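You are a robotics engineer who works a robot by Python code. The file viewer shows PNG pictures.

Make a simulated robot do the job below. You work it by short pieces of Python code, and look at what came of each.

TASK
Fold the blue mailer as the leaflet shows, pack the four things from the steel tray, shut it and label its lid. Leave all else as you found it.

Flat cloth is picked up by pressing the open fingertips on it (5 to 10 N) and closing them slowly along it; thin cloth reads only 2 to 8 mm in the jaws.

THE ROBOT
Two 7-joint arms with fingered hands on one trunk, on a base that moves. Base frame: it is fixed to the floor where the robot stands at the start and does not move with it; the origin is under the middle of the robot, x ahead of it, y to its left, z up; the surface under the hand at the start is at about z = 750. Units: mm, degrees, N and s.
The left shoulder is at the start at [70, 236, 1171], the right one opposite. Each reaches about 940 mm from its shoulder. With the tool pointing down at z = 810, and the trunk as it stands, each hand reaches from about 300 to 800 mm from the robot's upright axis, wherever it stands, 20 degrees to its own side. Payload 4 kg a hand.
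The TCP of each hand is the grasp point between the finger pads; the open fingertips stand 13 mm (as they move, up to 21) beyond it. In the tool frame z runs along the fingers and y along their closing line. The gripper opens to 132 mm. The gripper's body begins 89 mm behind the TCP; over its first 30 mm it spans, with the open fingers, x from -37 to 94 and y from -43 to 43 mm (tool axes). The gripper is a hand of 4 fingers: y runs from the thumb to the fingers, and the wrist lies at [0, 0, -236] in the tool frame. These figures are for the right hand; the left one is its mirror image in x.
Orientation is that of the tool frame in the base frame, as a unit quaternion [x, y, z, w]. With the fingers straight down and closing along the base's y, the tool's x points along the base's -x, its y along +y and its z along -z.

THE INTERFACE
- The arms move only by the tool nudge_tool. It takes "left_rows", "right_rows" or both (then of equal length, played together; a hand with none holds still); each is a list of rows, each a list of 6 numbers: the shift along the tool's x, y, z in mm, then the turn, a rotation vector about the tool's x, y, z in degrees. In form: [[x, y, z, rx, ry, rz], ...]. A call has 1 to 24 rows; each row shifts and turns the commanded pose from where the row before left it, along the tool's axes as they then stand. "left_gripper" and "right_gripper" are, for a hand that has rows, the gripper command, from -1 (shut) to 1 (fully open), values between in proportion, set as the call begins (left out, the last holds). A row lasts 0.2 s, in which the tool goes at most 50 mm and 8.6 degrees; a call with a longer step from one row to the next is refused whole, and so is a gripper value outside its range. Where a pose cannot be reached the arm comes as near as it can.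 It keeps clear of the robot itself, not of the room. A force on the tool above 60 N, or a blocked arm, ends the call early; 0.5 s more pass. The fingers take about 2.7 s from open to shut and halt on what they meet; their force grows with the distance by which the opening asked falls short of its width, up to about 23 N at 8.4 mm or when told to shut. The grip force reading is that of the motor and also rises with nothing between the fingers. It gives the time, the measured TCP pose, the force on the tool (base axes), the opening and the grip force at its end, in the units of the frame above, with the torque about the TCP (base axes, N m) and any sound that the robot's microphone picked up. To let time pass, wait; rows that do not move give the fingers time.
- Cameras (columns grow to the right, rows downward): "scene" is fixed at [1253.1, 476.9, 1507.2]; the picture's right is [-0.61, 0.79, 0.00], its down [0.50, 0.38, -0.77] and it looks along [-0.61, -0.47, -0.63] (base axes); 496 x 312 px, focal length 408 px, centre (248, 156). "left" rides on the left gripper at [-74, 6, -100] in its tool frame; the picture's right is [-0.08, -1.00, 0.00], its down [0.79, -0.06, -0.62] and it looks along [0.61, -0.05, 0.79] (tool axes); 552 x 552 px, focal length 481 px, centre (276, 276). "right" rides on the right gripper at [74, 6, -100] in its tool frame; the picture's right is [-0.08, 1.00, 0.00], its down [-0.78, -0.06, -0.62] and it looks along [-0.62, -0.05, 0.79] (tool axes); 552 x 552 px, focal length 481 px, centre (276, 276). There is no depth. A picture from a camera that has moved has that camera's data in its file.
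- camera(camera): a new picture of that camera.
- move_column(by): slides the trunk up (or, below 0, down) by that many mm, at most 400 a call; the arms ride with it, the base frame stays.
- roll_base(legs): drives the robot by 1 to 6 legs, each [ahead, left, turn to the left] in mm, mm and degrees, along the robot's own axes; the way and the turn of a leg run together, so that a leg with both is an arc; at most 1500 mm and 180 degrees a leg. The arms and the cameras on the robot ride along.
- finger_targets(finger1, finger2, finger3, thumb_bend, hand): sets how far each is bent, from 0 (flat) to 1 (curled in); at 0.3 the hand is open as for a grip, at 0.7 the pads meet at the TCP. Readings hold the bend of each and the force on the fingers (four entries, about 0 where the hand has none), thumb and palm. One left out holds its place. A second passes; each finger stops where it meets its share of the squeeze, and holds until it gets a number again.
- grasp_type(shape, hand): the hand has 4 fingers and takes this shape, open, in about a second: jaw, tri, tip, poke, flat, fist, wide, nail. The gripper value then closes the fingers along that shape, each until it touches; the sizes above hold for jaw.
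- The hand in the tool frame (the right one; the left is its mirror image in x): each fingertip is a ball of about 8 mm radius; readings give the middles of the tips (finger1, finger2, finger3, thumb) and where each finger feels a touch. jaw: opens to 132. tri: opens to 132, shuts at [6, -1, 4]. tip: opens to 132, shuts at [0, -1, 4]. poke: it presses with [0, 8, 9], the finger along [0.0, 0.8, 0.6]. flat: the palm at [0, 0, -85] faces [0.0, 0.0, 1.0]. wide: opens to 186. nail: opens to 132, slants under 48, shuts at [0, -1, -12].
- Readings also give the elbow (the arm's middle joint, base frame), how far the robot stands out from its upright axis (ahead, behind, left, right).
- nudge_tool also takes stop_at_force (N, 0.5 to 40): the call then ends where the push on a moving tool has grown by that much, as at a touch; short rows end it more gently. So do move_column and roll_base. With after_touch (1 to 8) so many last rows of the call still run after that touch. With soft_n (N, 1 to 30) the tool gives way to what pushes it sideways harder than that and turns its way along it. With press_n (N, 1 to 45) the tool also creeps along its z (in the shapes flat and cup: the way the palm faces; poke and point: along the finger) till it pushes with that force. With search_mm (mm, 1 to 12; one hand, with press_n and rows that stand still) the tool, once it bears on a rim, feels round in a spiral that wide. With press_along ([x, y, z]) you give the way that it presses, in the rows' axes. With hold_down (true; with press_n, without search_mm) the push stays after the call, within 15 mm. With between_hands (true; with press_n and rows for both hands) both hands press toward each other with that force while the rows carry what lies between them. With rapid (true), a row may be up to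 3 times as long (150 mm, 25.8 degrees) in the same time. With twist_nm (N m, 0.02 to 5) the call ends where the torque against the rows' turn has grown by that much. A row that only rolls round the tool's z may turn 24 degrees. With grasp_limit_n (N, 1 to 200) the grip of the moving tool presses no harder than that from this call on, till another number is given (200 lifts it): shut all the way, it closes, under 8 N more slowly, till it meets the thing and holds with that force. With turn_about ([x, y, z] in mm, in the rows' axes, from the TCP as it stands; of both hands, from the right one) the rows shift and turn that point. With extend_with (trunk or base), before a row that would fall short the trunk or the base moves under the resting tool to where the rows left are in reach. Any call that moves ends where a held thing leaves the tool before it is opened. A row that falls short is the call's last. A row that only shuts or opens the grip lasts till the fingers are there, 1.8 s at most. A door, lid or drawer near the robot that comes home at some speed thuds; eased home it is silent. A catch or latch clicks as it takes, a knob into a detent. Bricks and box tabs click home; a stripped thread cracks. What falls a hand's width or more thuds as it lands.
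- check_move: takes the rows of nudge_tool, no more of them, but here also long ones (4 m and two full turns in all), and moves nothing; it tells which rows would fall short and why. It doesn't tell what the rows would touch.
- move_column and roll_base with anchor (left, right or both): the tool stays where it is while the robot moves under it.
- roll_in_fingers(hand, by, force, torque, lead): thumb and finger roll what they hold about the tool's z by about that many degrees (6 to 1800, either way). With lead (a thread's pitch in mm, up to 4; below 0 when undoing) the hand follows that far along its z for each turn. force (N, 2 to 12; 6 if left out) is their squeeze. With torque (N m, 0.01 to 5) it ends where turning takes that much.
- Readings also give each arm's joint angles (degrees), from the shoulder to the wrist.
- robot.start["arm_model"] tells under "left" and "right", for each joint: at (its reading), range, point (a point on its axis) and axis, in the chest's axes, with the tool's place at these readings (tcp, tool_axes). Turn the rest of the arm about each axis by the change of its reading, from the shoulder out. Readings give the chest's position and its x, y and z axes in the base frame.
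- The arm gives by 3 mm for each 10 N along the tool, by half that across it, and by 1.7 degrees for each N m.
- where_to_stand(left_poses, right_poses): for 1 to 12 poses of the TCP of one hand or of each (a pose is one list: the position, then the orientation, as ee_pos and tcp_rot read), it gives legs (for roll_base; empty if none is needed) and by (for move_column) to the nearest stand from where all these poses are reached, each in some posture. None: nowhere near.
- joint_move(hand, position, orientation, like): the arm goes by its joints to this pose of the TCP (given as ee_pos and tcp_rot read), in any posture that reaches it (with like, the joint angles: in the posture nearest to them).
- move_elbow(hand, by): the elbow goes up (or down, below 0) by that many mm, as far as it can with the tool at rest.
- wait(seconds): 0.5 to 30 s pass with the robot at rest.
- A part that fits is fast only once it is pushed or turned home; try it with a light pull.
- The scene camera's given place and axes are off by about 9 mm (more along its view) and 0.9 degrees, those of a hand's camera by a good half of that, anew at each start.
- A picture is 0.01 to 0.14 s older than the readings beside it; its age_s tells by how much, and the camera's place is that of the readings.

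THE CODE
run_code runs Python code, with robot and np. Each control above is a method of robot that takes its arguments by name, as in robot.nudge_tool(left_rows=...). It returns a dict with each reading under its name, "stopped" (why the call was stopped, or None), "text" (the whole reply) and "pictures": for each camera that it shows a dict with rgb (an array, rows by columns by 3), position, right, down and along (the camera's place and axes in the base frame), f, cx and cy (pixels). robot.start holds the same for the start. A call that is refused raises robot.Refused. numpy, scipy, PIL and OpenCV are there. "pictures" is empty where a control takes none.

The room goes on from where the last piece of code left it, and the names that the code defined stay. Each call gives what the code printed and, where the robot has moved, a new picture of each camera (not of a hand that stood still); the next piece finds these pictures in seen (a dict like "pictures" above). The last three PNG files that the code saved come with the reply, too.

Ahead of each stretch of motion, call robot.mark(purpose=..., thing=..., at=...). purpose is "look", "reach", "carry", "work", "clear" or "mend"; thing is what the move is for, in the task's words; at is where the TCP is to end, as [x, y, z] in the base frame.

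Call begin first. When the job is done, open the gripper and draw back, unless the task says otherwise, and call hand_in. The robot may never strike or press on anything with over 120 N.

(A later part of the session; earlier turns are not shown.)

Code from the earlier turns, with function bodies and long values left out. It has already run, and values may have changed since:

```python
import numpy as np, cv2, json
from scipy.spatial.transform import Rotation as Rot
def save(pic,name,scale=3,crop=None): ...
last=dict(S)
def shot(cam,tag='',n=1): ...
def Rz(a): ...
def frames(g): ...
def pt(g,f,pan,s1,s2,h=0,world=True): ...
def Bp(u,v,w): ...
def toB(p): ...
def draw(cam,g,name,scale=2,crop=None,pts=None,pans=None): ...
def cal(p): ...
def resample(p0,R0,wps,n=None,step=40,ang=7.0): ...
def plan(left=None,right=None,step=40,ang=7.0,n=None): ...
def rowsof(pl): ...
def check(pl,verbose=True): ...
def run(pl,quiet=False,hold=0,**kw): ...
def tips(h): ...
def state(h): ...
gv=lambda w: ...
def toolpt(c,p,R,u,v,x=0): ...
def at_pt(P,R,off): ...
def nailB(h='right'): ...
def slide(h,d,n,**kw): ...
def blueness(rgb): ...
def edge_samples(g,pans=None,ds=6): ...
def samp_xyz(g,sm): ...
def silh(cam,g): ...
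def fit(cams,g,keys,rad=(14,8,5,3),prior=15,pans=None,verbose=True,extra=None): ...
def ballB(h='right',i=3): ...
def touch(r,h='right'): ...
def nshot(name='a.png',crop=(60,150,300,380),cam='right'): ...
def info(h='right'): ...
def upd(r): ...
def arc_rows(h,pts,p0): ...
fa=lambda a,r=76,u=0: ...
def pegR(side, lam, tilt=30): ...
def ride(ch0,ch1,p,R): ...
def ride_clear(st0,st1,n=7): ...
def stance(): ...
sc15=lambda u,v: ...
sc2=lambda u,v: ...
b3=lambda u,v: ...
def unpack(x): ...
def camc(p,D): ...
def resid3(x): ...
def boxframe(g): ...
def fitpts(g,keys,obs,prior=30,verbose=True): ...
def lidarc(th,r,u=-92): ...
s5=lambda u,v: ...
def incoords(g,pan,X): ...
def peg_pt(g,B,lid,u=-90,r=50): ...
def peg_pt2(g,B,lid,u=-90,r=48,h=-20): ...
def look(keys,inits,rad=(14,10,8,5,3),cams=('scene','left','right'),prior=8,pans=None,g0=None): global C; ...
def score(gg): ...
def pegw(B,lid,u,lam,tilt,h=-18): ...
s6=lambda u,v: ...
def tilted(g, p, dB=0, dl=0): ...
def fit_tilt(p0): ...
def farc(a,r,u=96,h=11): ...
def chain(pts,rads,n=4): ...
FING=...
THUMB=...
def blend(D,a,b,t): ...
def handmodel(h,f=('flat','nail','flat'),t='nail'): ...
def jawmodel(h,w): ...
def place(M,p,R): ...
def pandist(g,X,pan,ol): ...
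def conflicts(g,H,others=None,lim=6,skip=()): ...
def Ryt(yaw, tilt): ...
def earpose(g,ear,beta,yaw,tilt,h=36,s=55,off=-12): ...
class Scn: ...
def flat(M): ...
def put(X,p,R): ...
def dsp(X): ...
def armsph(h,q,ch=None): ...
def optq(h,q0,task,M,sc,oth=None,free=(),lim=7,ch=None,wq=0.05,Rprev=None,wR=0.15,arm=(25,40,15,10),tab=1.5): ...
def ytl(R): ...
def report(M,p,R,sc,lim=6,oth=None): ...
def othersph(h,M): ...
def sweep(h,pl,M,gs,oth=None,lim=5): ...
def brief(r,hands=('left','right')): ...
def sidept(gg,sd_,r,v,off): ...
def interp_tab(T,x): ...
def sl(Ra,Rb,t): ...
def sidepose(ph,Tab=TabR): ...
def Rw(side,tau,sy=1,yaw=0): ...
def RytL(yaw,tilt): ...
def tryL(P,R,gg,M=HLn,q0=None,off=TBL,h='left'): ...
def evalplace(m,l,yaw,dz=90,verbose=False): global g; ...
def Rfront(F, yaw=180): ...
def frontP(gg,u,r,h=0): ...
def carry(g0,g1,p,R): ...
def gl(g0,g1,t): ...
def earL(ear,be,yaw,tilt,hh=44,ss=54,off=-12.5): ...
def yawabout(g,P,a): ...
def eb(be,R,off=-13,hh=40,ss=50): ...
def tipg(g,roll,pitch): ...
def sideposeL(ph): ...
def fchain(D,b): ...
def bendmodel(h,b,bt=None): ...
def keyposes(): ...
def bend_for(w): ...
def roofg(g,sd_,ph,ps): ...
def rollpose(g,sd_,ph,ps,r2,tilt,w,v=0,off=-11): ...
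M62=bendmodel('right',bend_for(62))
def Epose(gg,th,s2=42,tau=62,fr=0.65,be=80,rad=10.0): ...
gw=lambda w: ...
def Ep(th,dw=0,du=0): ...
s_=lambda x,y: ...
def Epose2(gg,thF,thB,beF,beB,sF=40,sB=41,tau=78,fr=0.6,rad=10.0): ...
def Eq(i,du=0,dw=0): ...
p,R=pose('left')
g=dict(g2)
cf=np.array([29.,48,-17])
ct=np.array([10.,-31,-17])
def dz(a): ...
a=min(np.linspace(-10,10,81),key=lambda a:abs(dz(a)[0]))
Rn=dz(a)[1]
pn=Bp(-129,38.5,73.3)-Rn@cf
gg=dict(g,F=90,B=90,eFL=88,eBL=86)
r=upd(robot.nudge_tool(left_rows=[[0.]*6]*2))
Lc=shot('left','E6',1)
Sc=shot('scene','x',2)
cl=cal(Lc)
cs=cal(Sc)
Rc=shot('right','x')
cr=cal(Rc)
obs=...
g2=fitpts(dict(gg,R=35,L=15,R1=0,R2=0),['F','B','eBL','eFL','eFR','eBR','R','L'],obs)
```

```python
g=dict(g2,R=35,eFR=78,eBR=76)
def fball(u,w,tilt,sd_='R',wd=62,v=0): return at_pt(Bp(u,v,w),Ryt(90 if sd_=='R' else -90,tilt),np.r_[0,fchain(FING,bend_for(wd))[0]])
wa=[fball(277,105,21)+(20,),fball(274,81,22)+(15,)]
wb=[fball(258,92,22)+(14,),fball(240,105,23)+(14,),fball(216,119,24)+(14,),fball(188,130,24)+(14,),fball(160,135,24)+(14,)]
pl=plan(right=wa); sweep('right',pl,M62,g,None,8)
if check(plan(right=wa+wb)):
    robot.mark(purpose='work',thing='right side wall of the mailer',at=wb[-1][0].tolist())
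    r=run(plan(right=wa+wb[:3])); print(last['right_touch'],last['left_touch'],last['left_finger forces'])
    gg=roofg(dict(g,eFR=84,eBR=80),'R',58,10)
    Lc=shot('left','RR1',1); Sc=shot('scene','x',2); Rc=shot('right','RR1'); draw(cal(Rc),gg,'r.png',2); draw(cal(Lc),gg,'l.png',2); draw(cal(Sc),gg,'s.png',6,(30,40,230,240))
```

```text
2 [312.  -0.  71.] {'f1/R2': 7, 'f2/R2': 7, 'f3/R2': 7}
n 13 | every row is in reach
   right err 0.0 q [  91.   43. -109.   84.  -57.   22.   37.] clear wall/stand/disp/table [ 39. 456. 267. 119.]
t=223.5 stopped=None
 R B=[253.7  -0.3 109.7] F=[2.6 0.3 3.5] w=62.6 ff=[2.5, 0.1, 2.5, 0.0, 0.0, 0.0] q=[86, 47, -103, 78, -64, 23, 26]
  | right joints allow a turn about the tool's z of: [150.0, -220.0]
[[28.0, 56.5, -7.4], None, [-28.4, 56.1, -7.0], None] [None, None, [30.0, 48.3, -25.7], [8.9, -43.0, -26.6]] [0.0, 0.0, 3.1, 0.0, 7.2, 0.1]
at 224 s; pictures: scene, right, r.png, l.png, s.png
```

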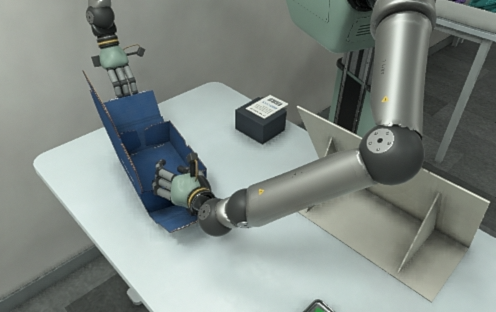

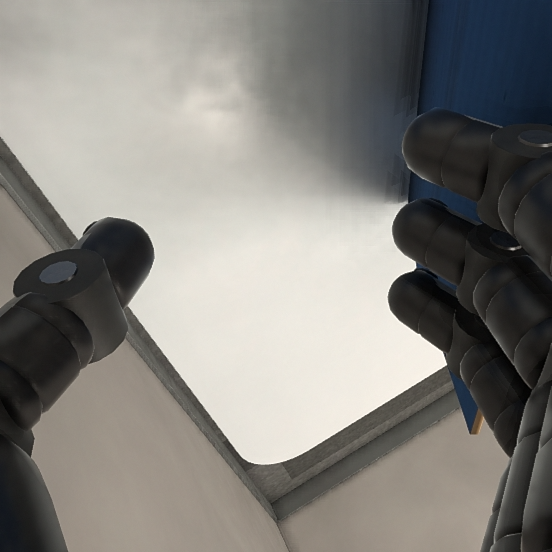

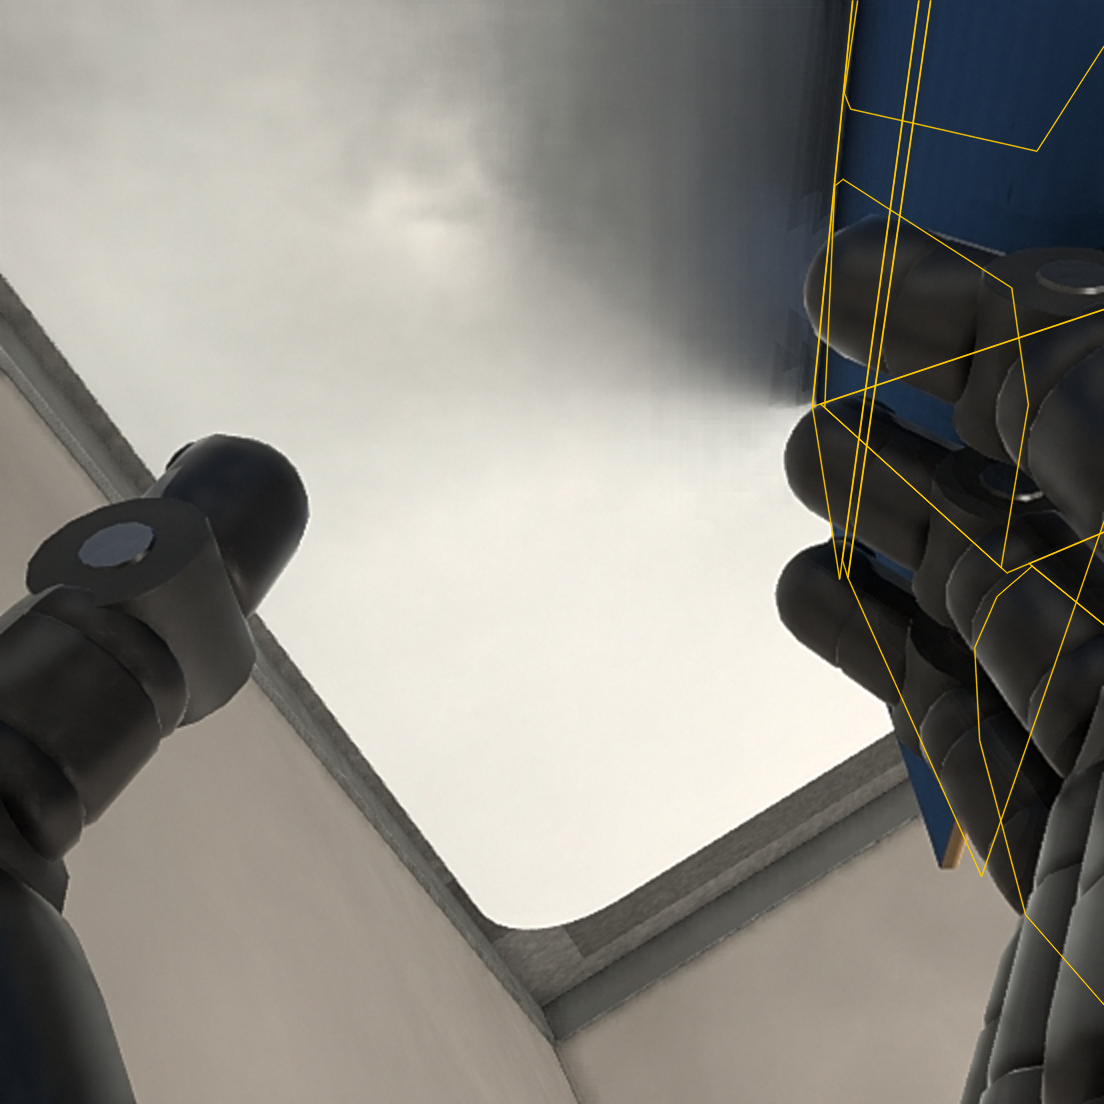

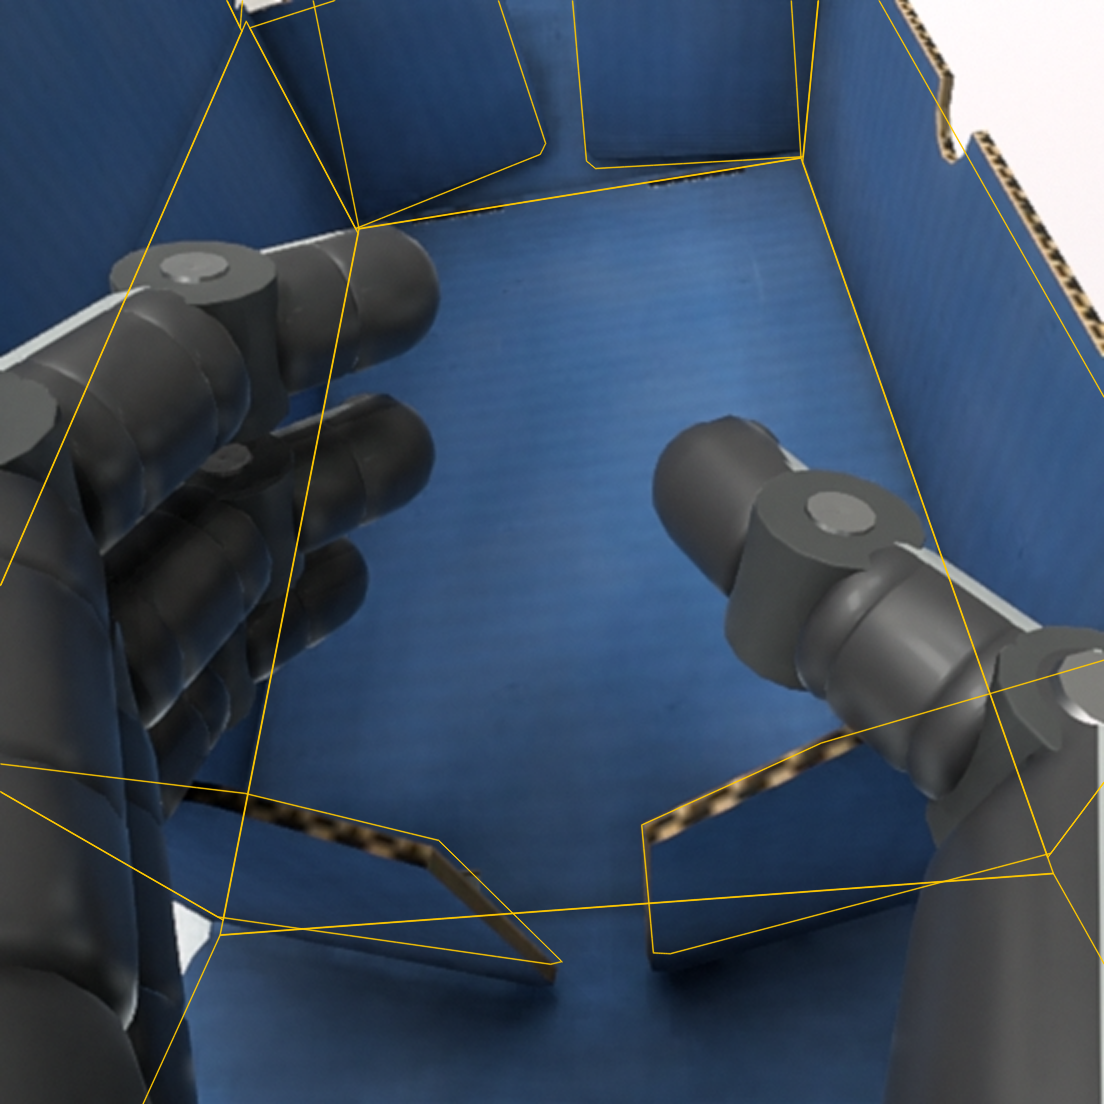

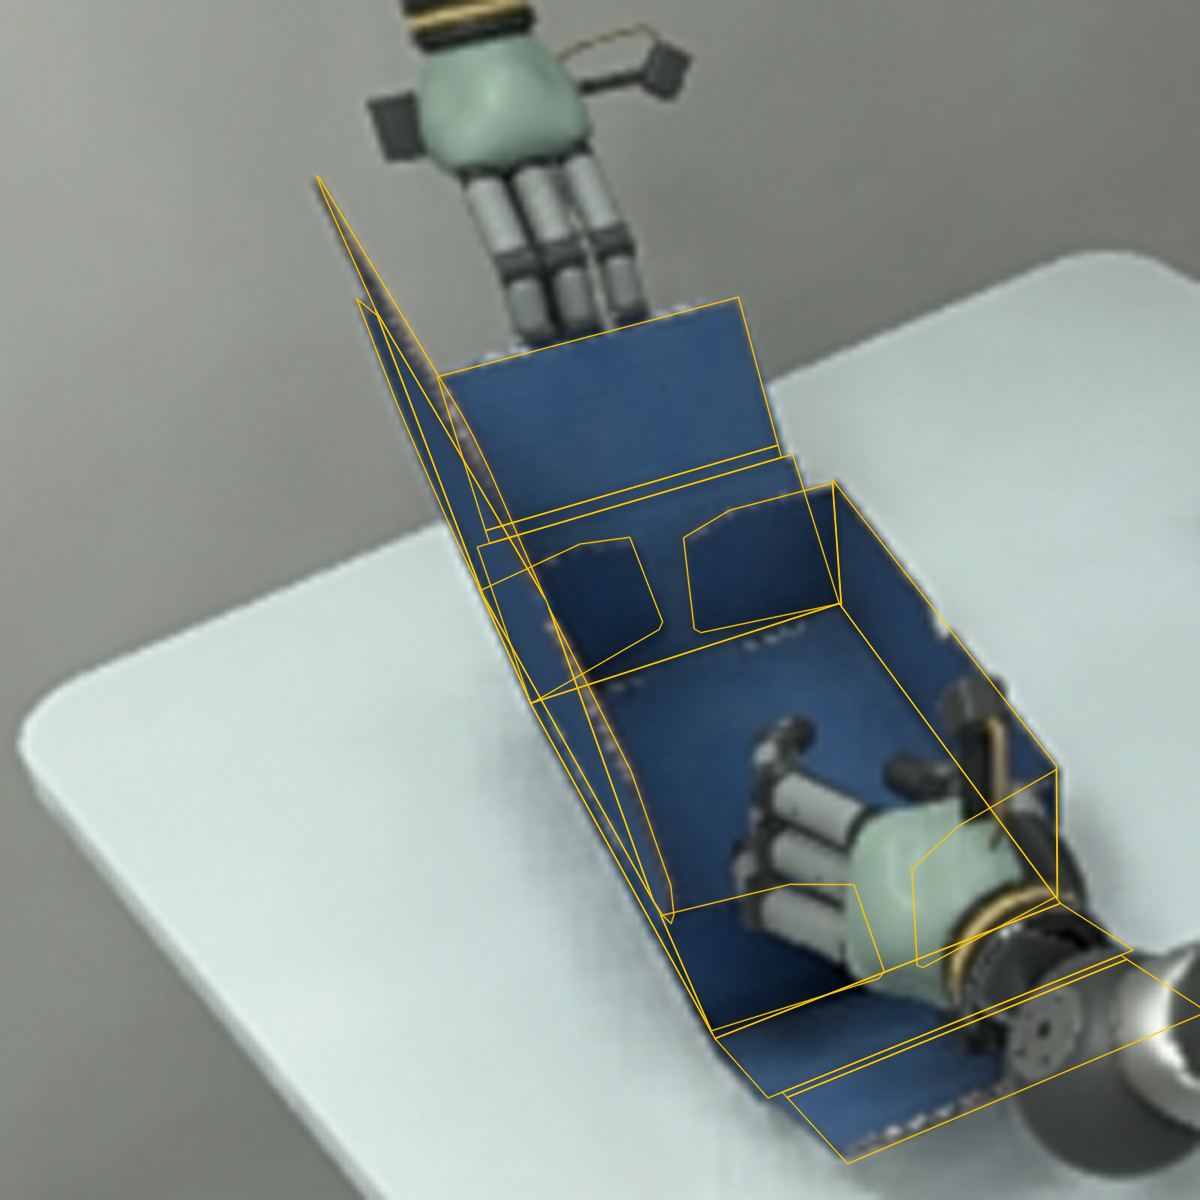

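```python
wb=[fball(188,132,24)+(14,),fball(160,138,24)+(14,),fball(135,141,24)+(13,)]+[rollpose(g,'R',91,22,58,24,62)+(12,),rollpose(g,'R',91,45,56,24,62)+(12,)]
pl=plan(right=wb)
if check(pl):
    r=run(pl); print(last['right_touch'],last['left_touch'],last['left_finger forces'])
    gg=roofg(dict(g,eFR=91,eBR=91),'R',91,45)
    Lc=shot('left','RR2',1); Sc=shot('scene','x',2); Rc=shot('right','RR2'); draw(cal(Rc),gg,'r.png',2); draw(cal(Lc),gg,'l.png',2); draw(cal(Sc),gg,'s.png',6,(30,40,230,240))
```

```text
n 11 | every row is in reach
   right err 0.0 q [  89.   38. -107.   87.  -56.   18.   45.] clear wall/stand/disp/table [ 56. 422. 236. 158.]
t=226.3 stopped=None
 R B=[128.2   0.3 118.9] F=[ 2.  -0.2  0.5] w=60.7 ff=[0.6, 0.7, 1.5, 0.1, 0.0, 0.0] q=[85, 39, -99, 87, -61, 14, 42]
  | right joints allow a turn about the tool's z of: [140.0, -230.0]
[[22.0, 39.2, 13.9], [-0.6, 38.9, 14.1], [-24.2, 38.0, 15.5], None] [None, None, [30.6, 47.6, -26.8], [8.7, -42.7, -26.9]] [0.0, 0.0, 3.0, 0.0, 6.4, 0.1]
at 226 s; pictures: scene, right, r.png, l.png, s.png
```

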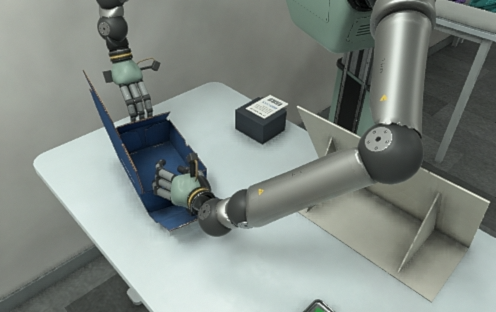

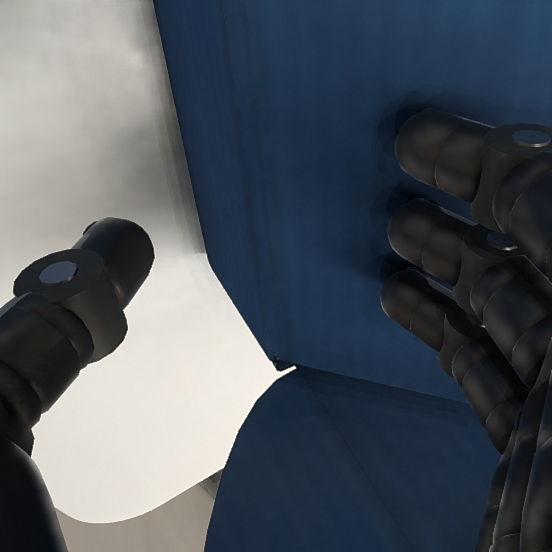

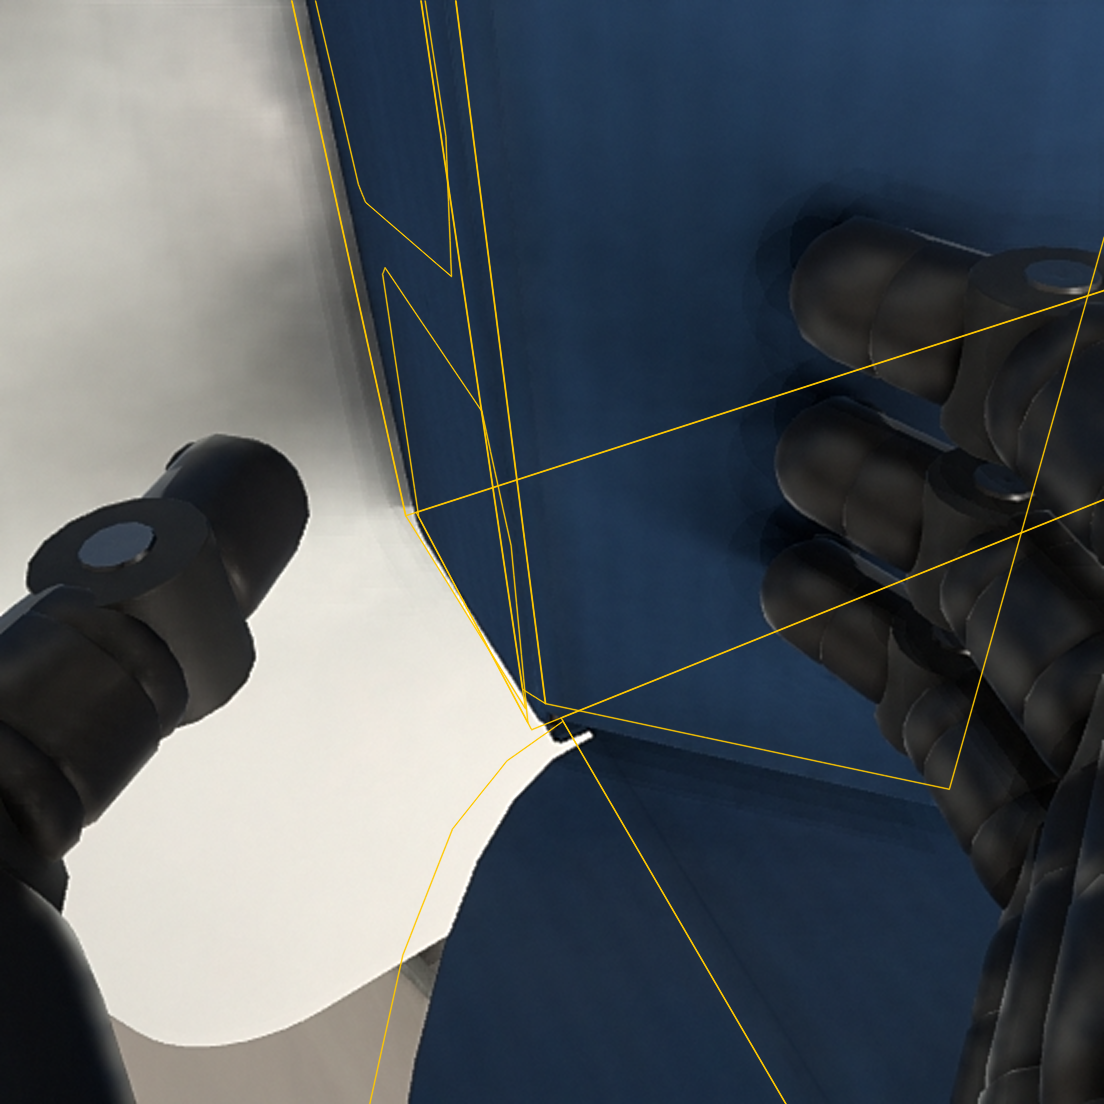

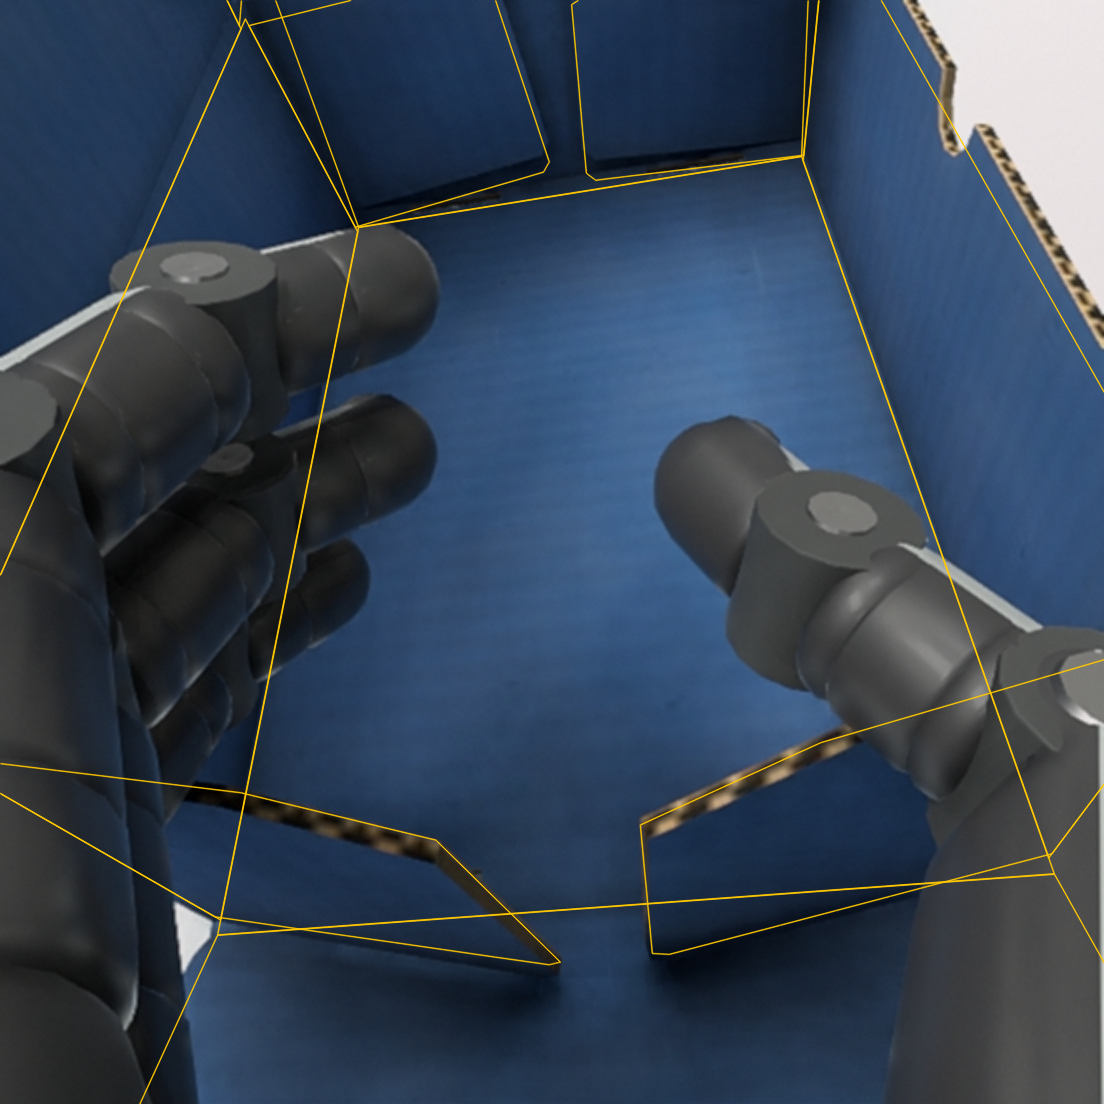

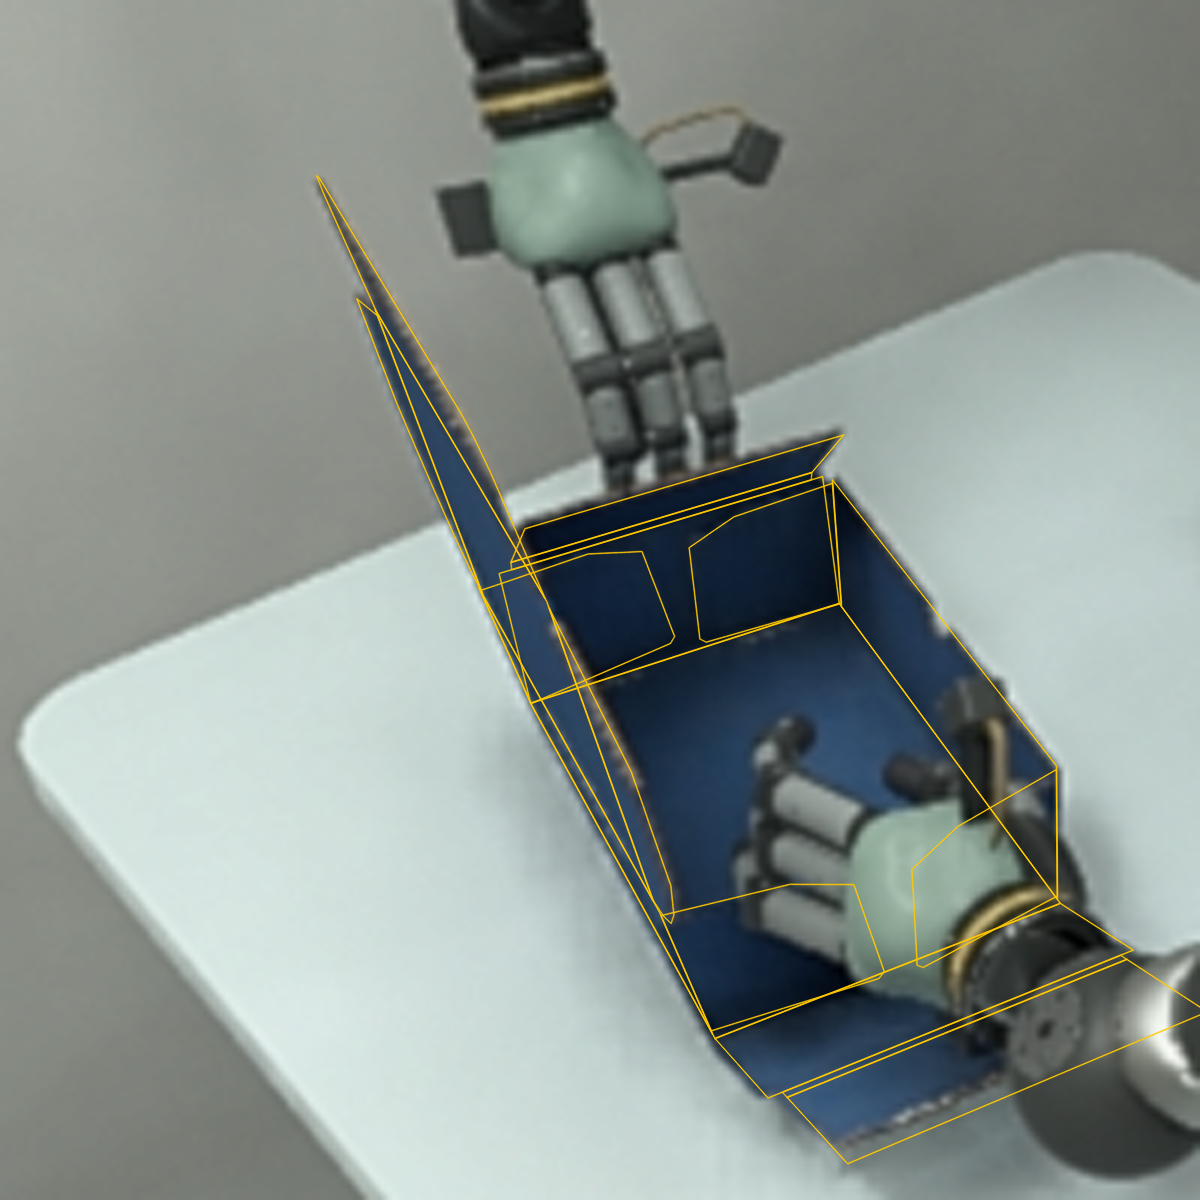

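```python
wb=[rollpose(g,'R',90.5,68,55,24,62)+(11,),rollpose(g,'R',90,92,54,22,62)+(11,)]
pl=plan(right=wb)
if check(pl):
    r=run(pl); print(last['right_touch'],last['left_finger forces'],toB(tips('right')).round(1))
    gg=roofg(dict(g,eFR=91,eBR=91),'R',90,92)
    Lc=shot('left','RR3',1); Sc=shot('scene','x',2); Rc=shot('right','RR3'); draw(cal(Rc),gg,'r.png',2); draw(cal(Lc),gg,'l.png',2); draw(cal(Sc),gg,'s.png',6,(30,40,230,240))
```

```text
n 5 | every row is in reach
   right err 0.0 q [  84.   34. -104.   85.  -56.   12.   44.] clear wall/stand/disp/table [ 83. 405. 214. 127.]
t=227.8 stopped=None
 R B=[102.8  -0.   81.2] F=[ 0.  -0.6  2.3] w=62.7 ff=[0.9, 0.0, 1.4, 0.0, 0.0, 0.0] q=[81, 35, -100, 85, -59, 10, 43]
  | right joints allow a turn about the tool's z of: [140.0, -240.0]
[[23.0, 40.8, 15.1], None, [-23.5, 40.4, 13.6], None] [0.1, 0.0, 1.7, 0.0, 7.6, 0.0] [[ 64.4 -23.1  90.6]
 [ 64.3  -0.1  91.4]
 [ 64.7  22.6  91.5]
 [139.5   0.2  63.2]]
at 228 s; pictures: scene, right, r.png, l.png, s.png
```

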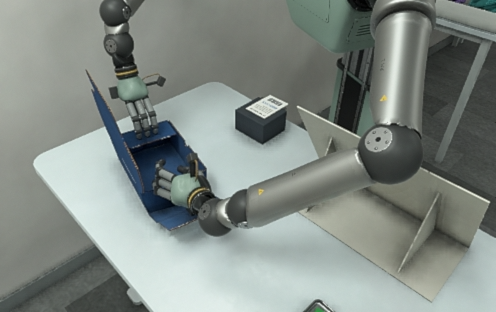

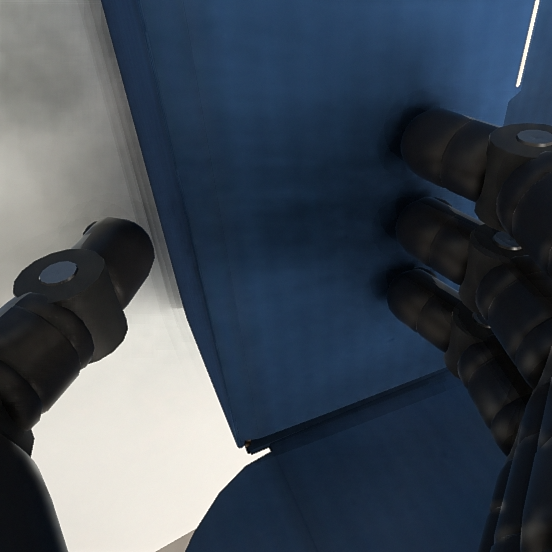

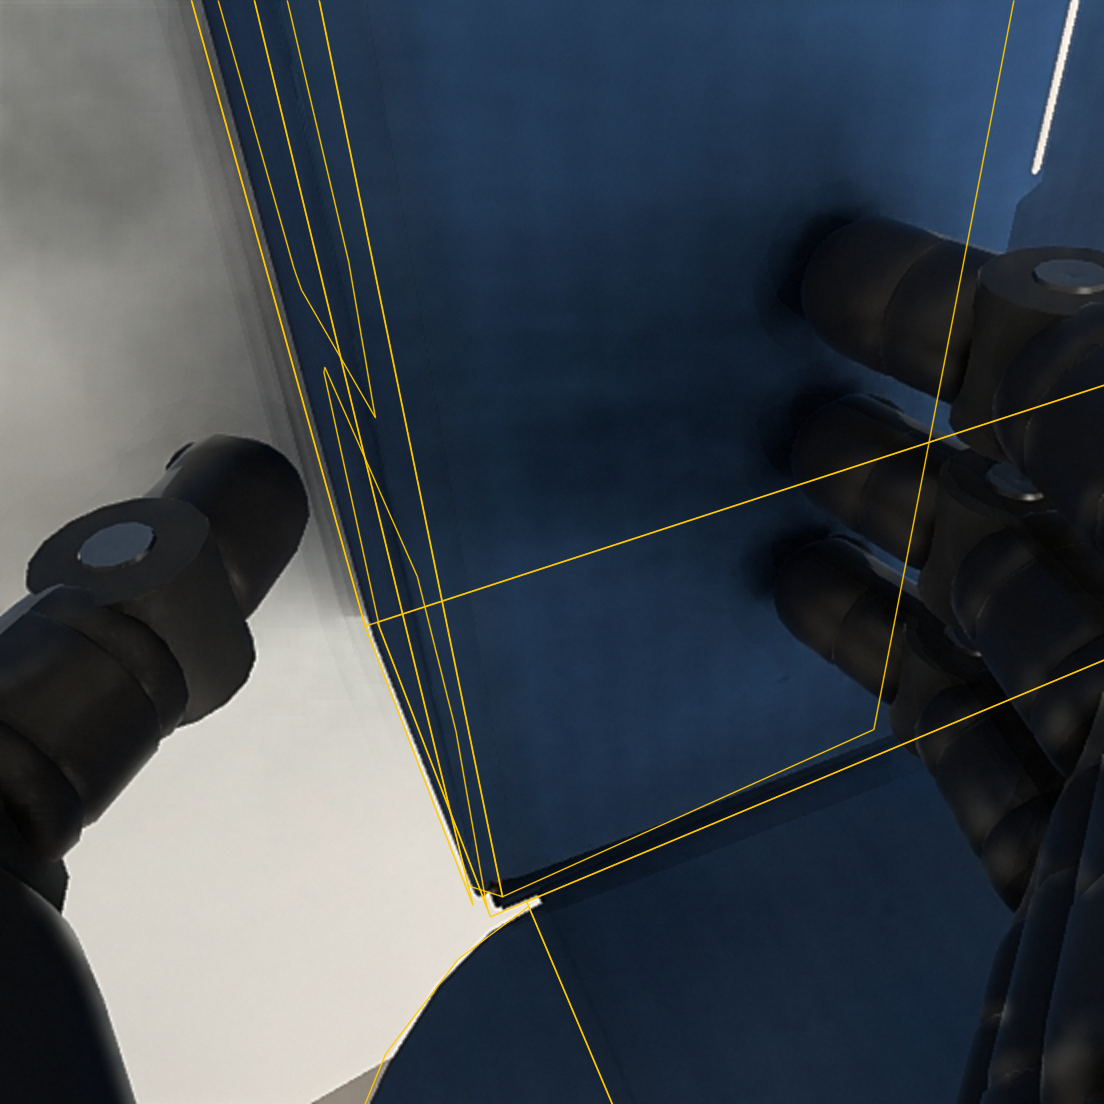

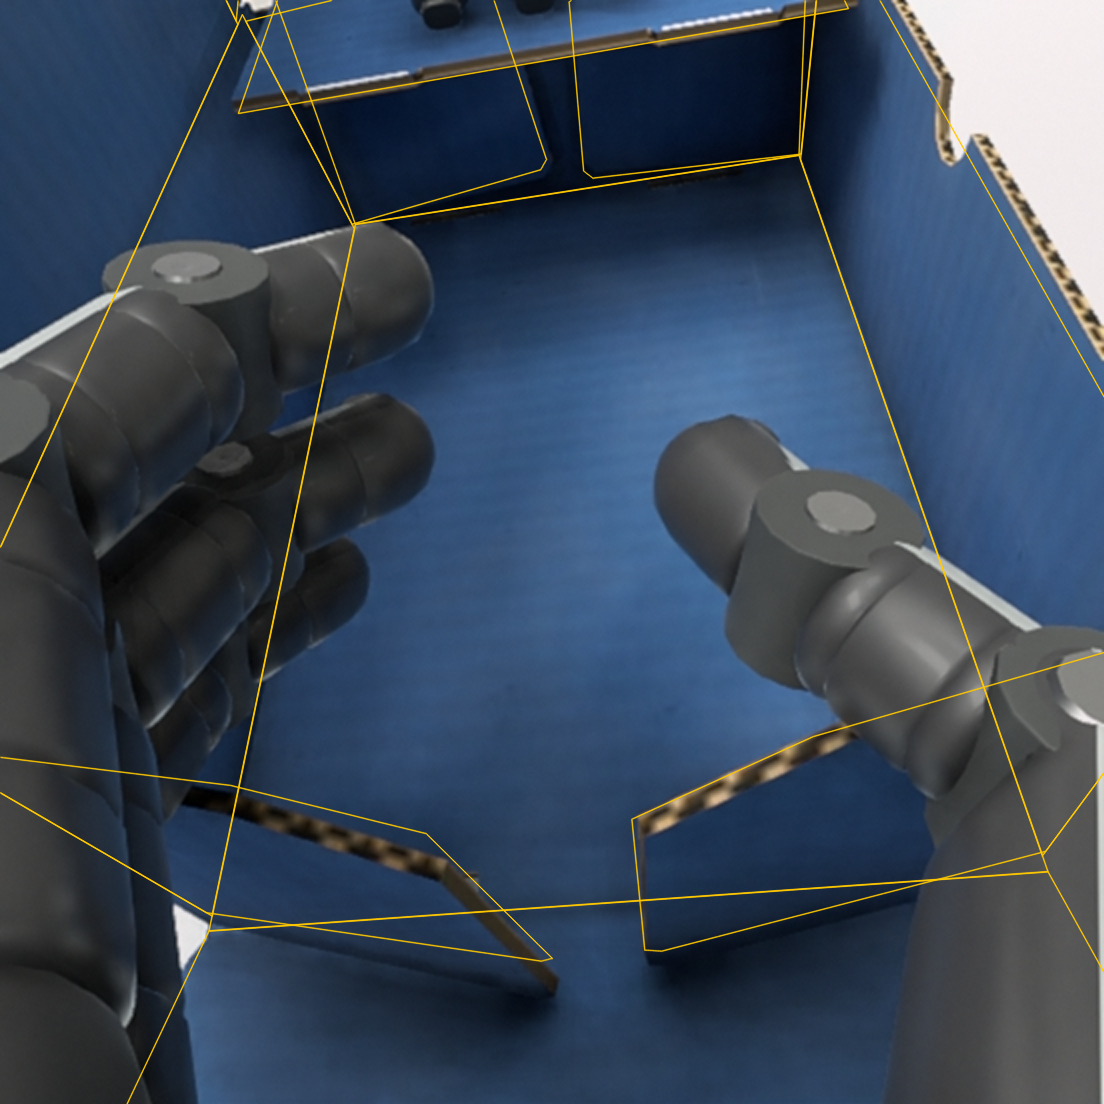

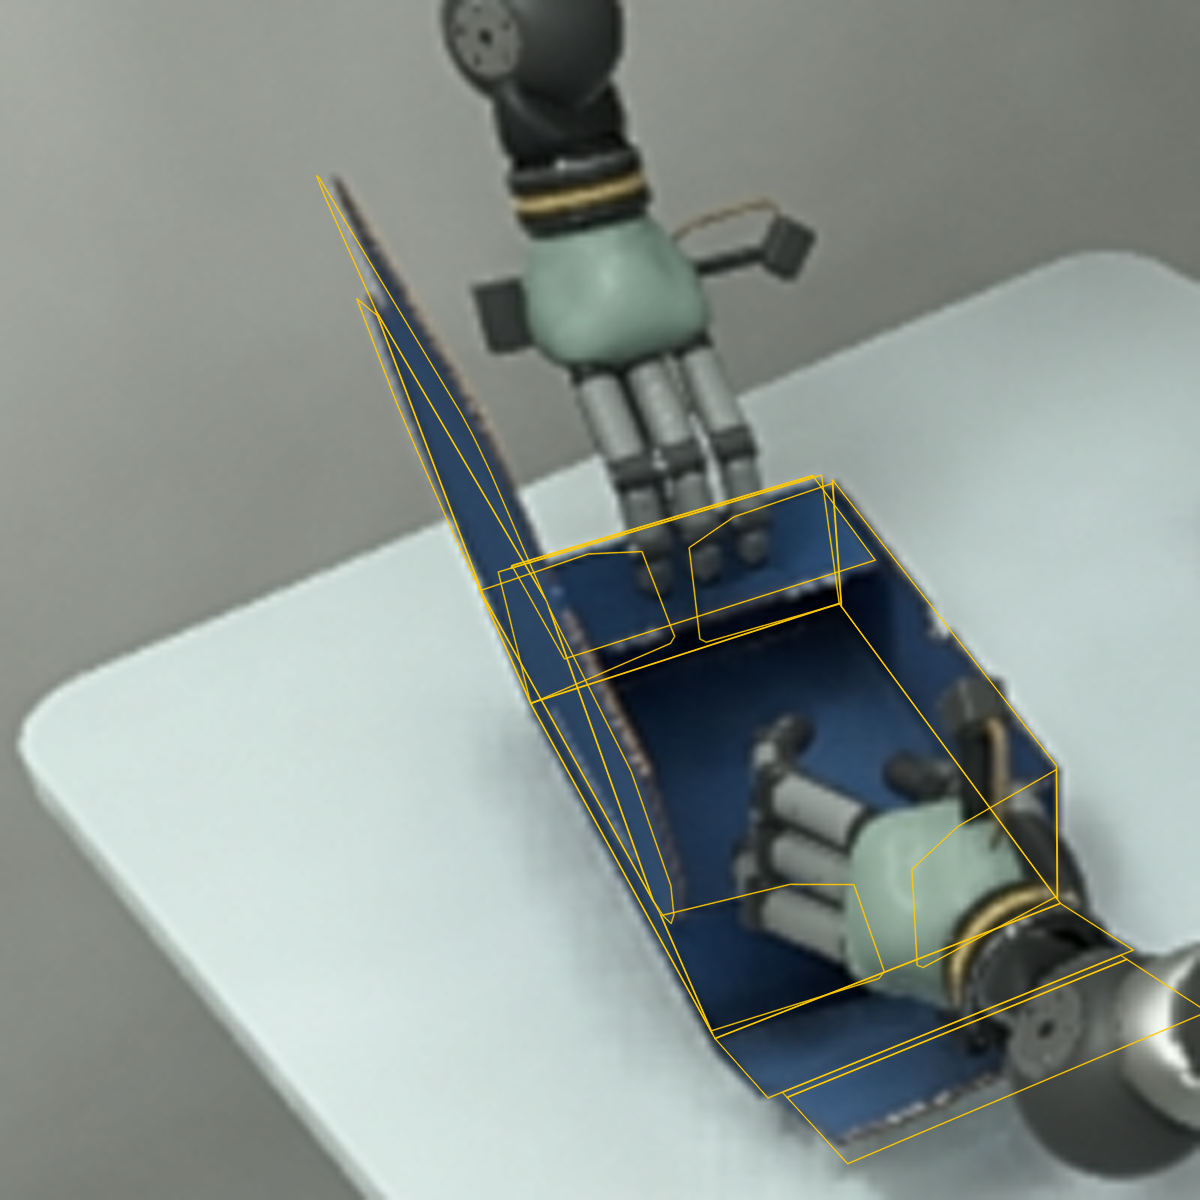

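```python
def straddle(fu,fw,tu,tw,sd_='R',v=0):
    sg=1 if sd_=='R' else -1; d=np.hypot(fu-tu,fw-tw); tilt=np.degrees(np.arctan2(fw-tw,abs(tu-fu))); w_=d-18.2
    R=Ryt(90*sg,tilt); return at_pt(Bp(sg*tu,v,tw),R,np.r_[0,fchain(THUMB,bend_for(w_))[0]]),w_
St=[straddle(62,74,138,51),straddle(59.5,57,138,48),straddle(73.5,44,137.5,42),straddle(88,31,137.5,33),straddle(104,24,137.5,26)]
print([(toB(s[0][0]).round().tolist(),round(s[1])) for s in St])
robot.mark(purpose='work',thing='right inner wall of the mailer',at=St[-1][0][0].tolist())
r=run(plan(right=[St[0][0]+(9,),St[1][0]+(9,)],ang=5)); print(last['right_touch'],toB(tips('right')).round(1))
r=run(plan(right=[St[2][0]],n=3),right_gripper=gv(St[2][1])); print(last['right_touch'],toB(tips('right')).round(1),last['left_finger forces'])
gg=roofg(dict(g,eFR=91,eBR=91,B=84),'R',90,140)
Lc=shot('left','RR4',1); Sc=shot('scene','x',2); Rc=shot('right','RR4'); draw(cal(Rc),gg,'r.png',2); draw(cal(Lc),gg,'l.png',2)
```

```text
[([100.0, 0.0, 67.0], 61), ([98.0, -0.0, 57.0], 61), ([105.0, -0.0, 47.0], 46), ([112.0, 0.0, 36.0], 31), ([120.0, 0.0, 29.0], 15)]
t=229.3 stopped=None
 R B=[97.9  1.1 55.8] F=[ 0.2 -0.4  2.6] w=62.0 ff=[0.9, 0.8, 0.6, 0.1, 0.1, 0.0] q=[83, 24, -105, 82, -67, 0, 50]
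  | right joints allow a turn about the tool's z of: [130.0, -240.0]
[[23.2, 34.5, 10.1], [-0.1, 35.1, 10.4], [-22.1, 34.6, 11.2], None] [[ 58.7 -22.1  55.6]
 [ 59.4   1.   56.3]
 [ 58.3  23.6  55.6]
 [137.9   1.4  48.2]]
t=230.4 stopped=None
 R B=[103.4  -1.   47.7] F=[-0.7  0.6  1.6] w=51.7 ff=[0.8, 0.7, 0.6, 0.1, 0.0, 0.1] q=[83, 21, -106, 80, -69, -2, 52]
  | right joints allow a turn about the tool's z of: [120.0, -240.0]
[[22.3, 31.0, 9.4], [0.7, 31.1, 10.5], [-22.8, 31.0, 9.0], None] [[ 66.9 -24.4  43.7]
 [ 65.2  -1.2  43.6]
 [ 66.5  21.9  43.9]
 [134.4  -0.9  44.2]] [0.0, 0.0, 1.5, 0.0, 7.7, 0.1]
at 231 s; pictures: scene, right, r.png, l.png
```

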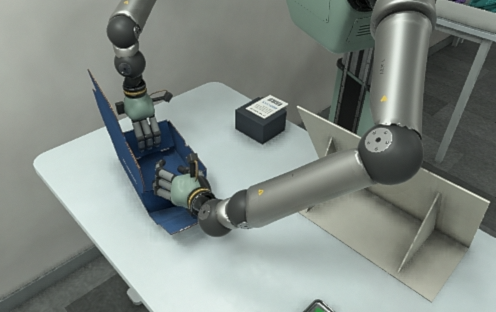

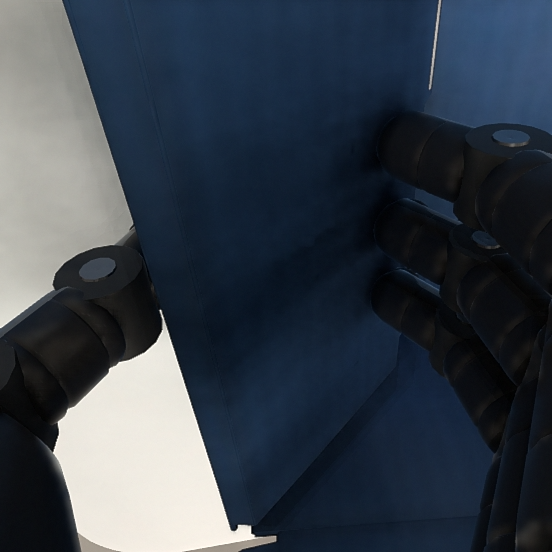

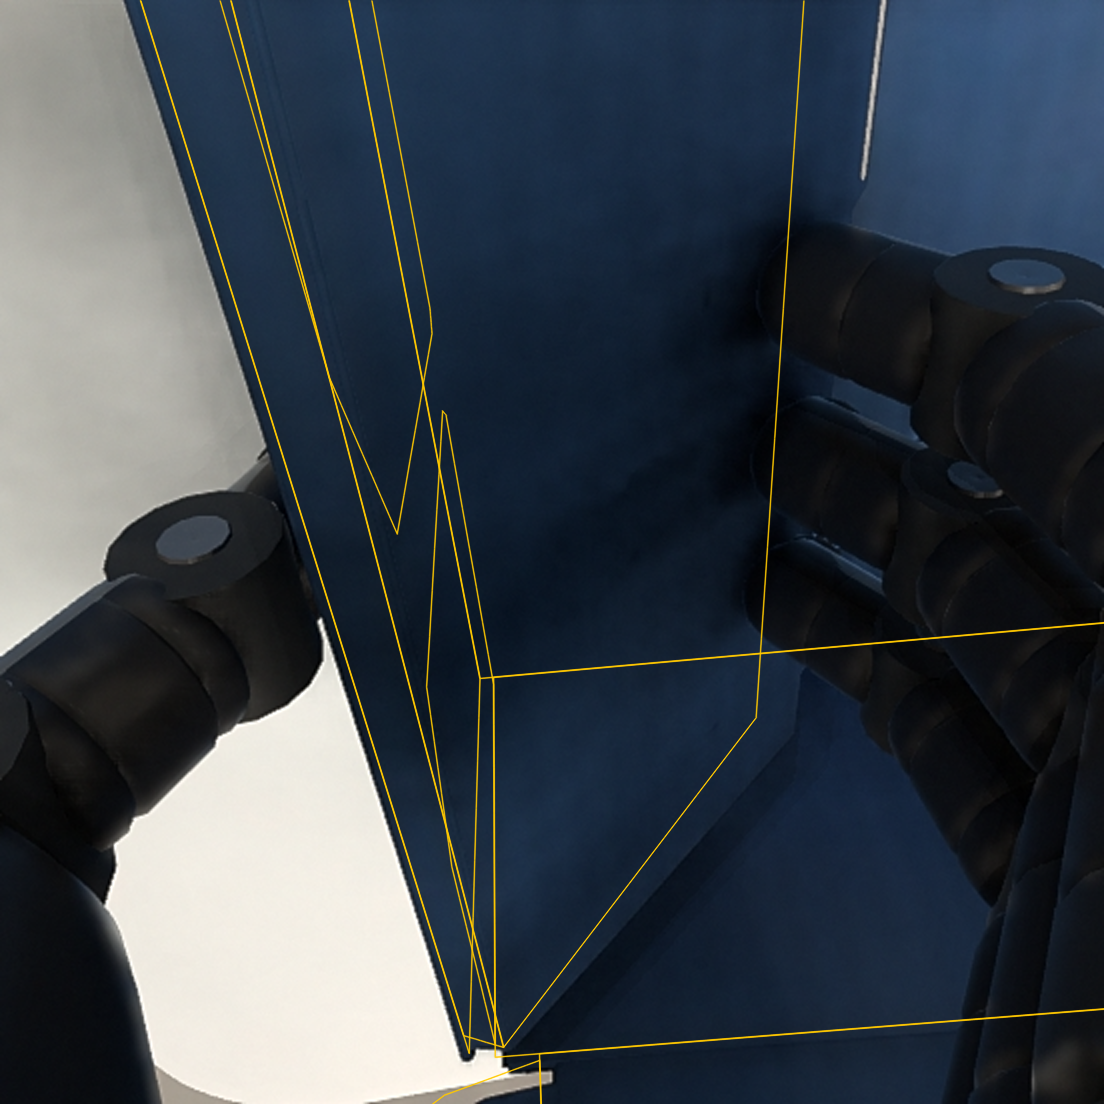

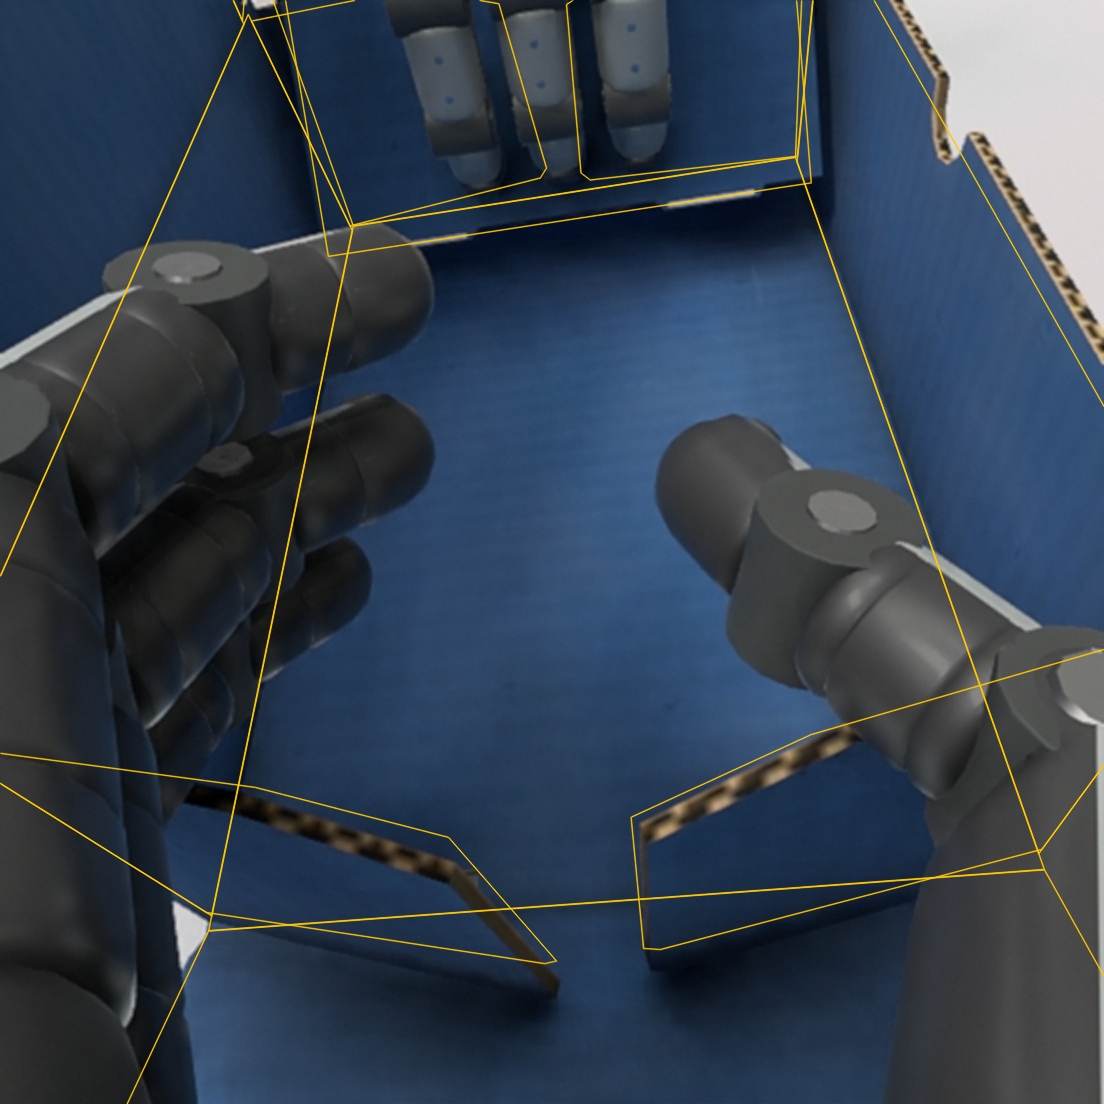

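```python
St=[straddle(86,31,135,33),straddle(102,24,134.5,26)]
r=run(plan(right=[St[0][0]],n=3),right_gripper=gv(St[0][1])); print(last['right_touch'],toB(tips('right')).round(1))
r=run(plan(right=[St[1][0]],n=3),right_gripper=gv(St[1][1]),hold=1); print(last['right_touch'],toB(tips('right')).round(1),last['left_finger forces'])
gg=roofg(dict(g,eFR=91,eBR=91,B=84),'R',90,172)
Lc=shot('left','RR5',1); Sc=shot('scene','x',2); Rc=shot('right','RR5'); draw(cal(Rc),gg,'r.png',2); save(Lc,'l.png',3,(130,0,480,200))
```

```text
t=232.3 stopped=None
 R B=[112.4   0.4  35.3] F=[ 1.  -1.1  2. ] w=32.4 ff=[1.1, 0.8, 0.6, 0.0, 4.2, 0.0] q=[83, 18, -109, 78, -70, -4, 53]
  | right joints allow a turn about the tool's z of: [120.0, -240.0]
[[23.2, 17.3, 7.1], [-0.2, 17.9, 6.9], [-22.8, 18.0, 6.6], [-0.1, -12.1, 0.9]] [[ 88.2 -22.5  30. ]
 [ 88.8   0.4  30.4]
 [ 88.7  23.3  30.5]
 [131.7  -0.1  35.3]]
t=233.6 stopped=None
 R B=[117.4   1.   32.6] F=[ 2.7 -0.1  9.3] w=21.8 ff=[4.5, 3.3, 3.3, 0.1, 14.2, 0.0] q=[83, 18, -110, 77, -70, -4, 52]
  | right joints allow a turn about the tool's z of: [120.0, -240.0]
[[22.7, 10.8, 4.4], [-0.3, 11.0, 5.2], [-22.9, 11.3, 4.8], [0.3, -6.4, 1.0]] [[100.7 -22.5  26.8]
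 [100.6   0.8  27.7]
 [100.5  24.2  27.6]
 [129.9   0.9  32.2]] [0.1, 0.0, 1.3, 0.0, 7.8, 0.0]
at 234 s; pictures: scene, right, r.png, l.png
```

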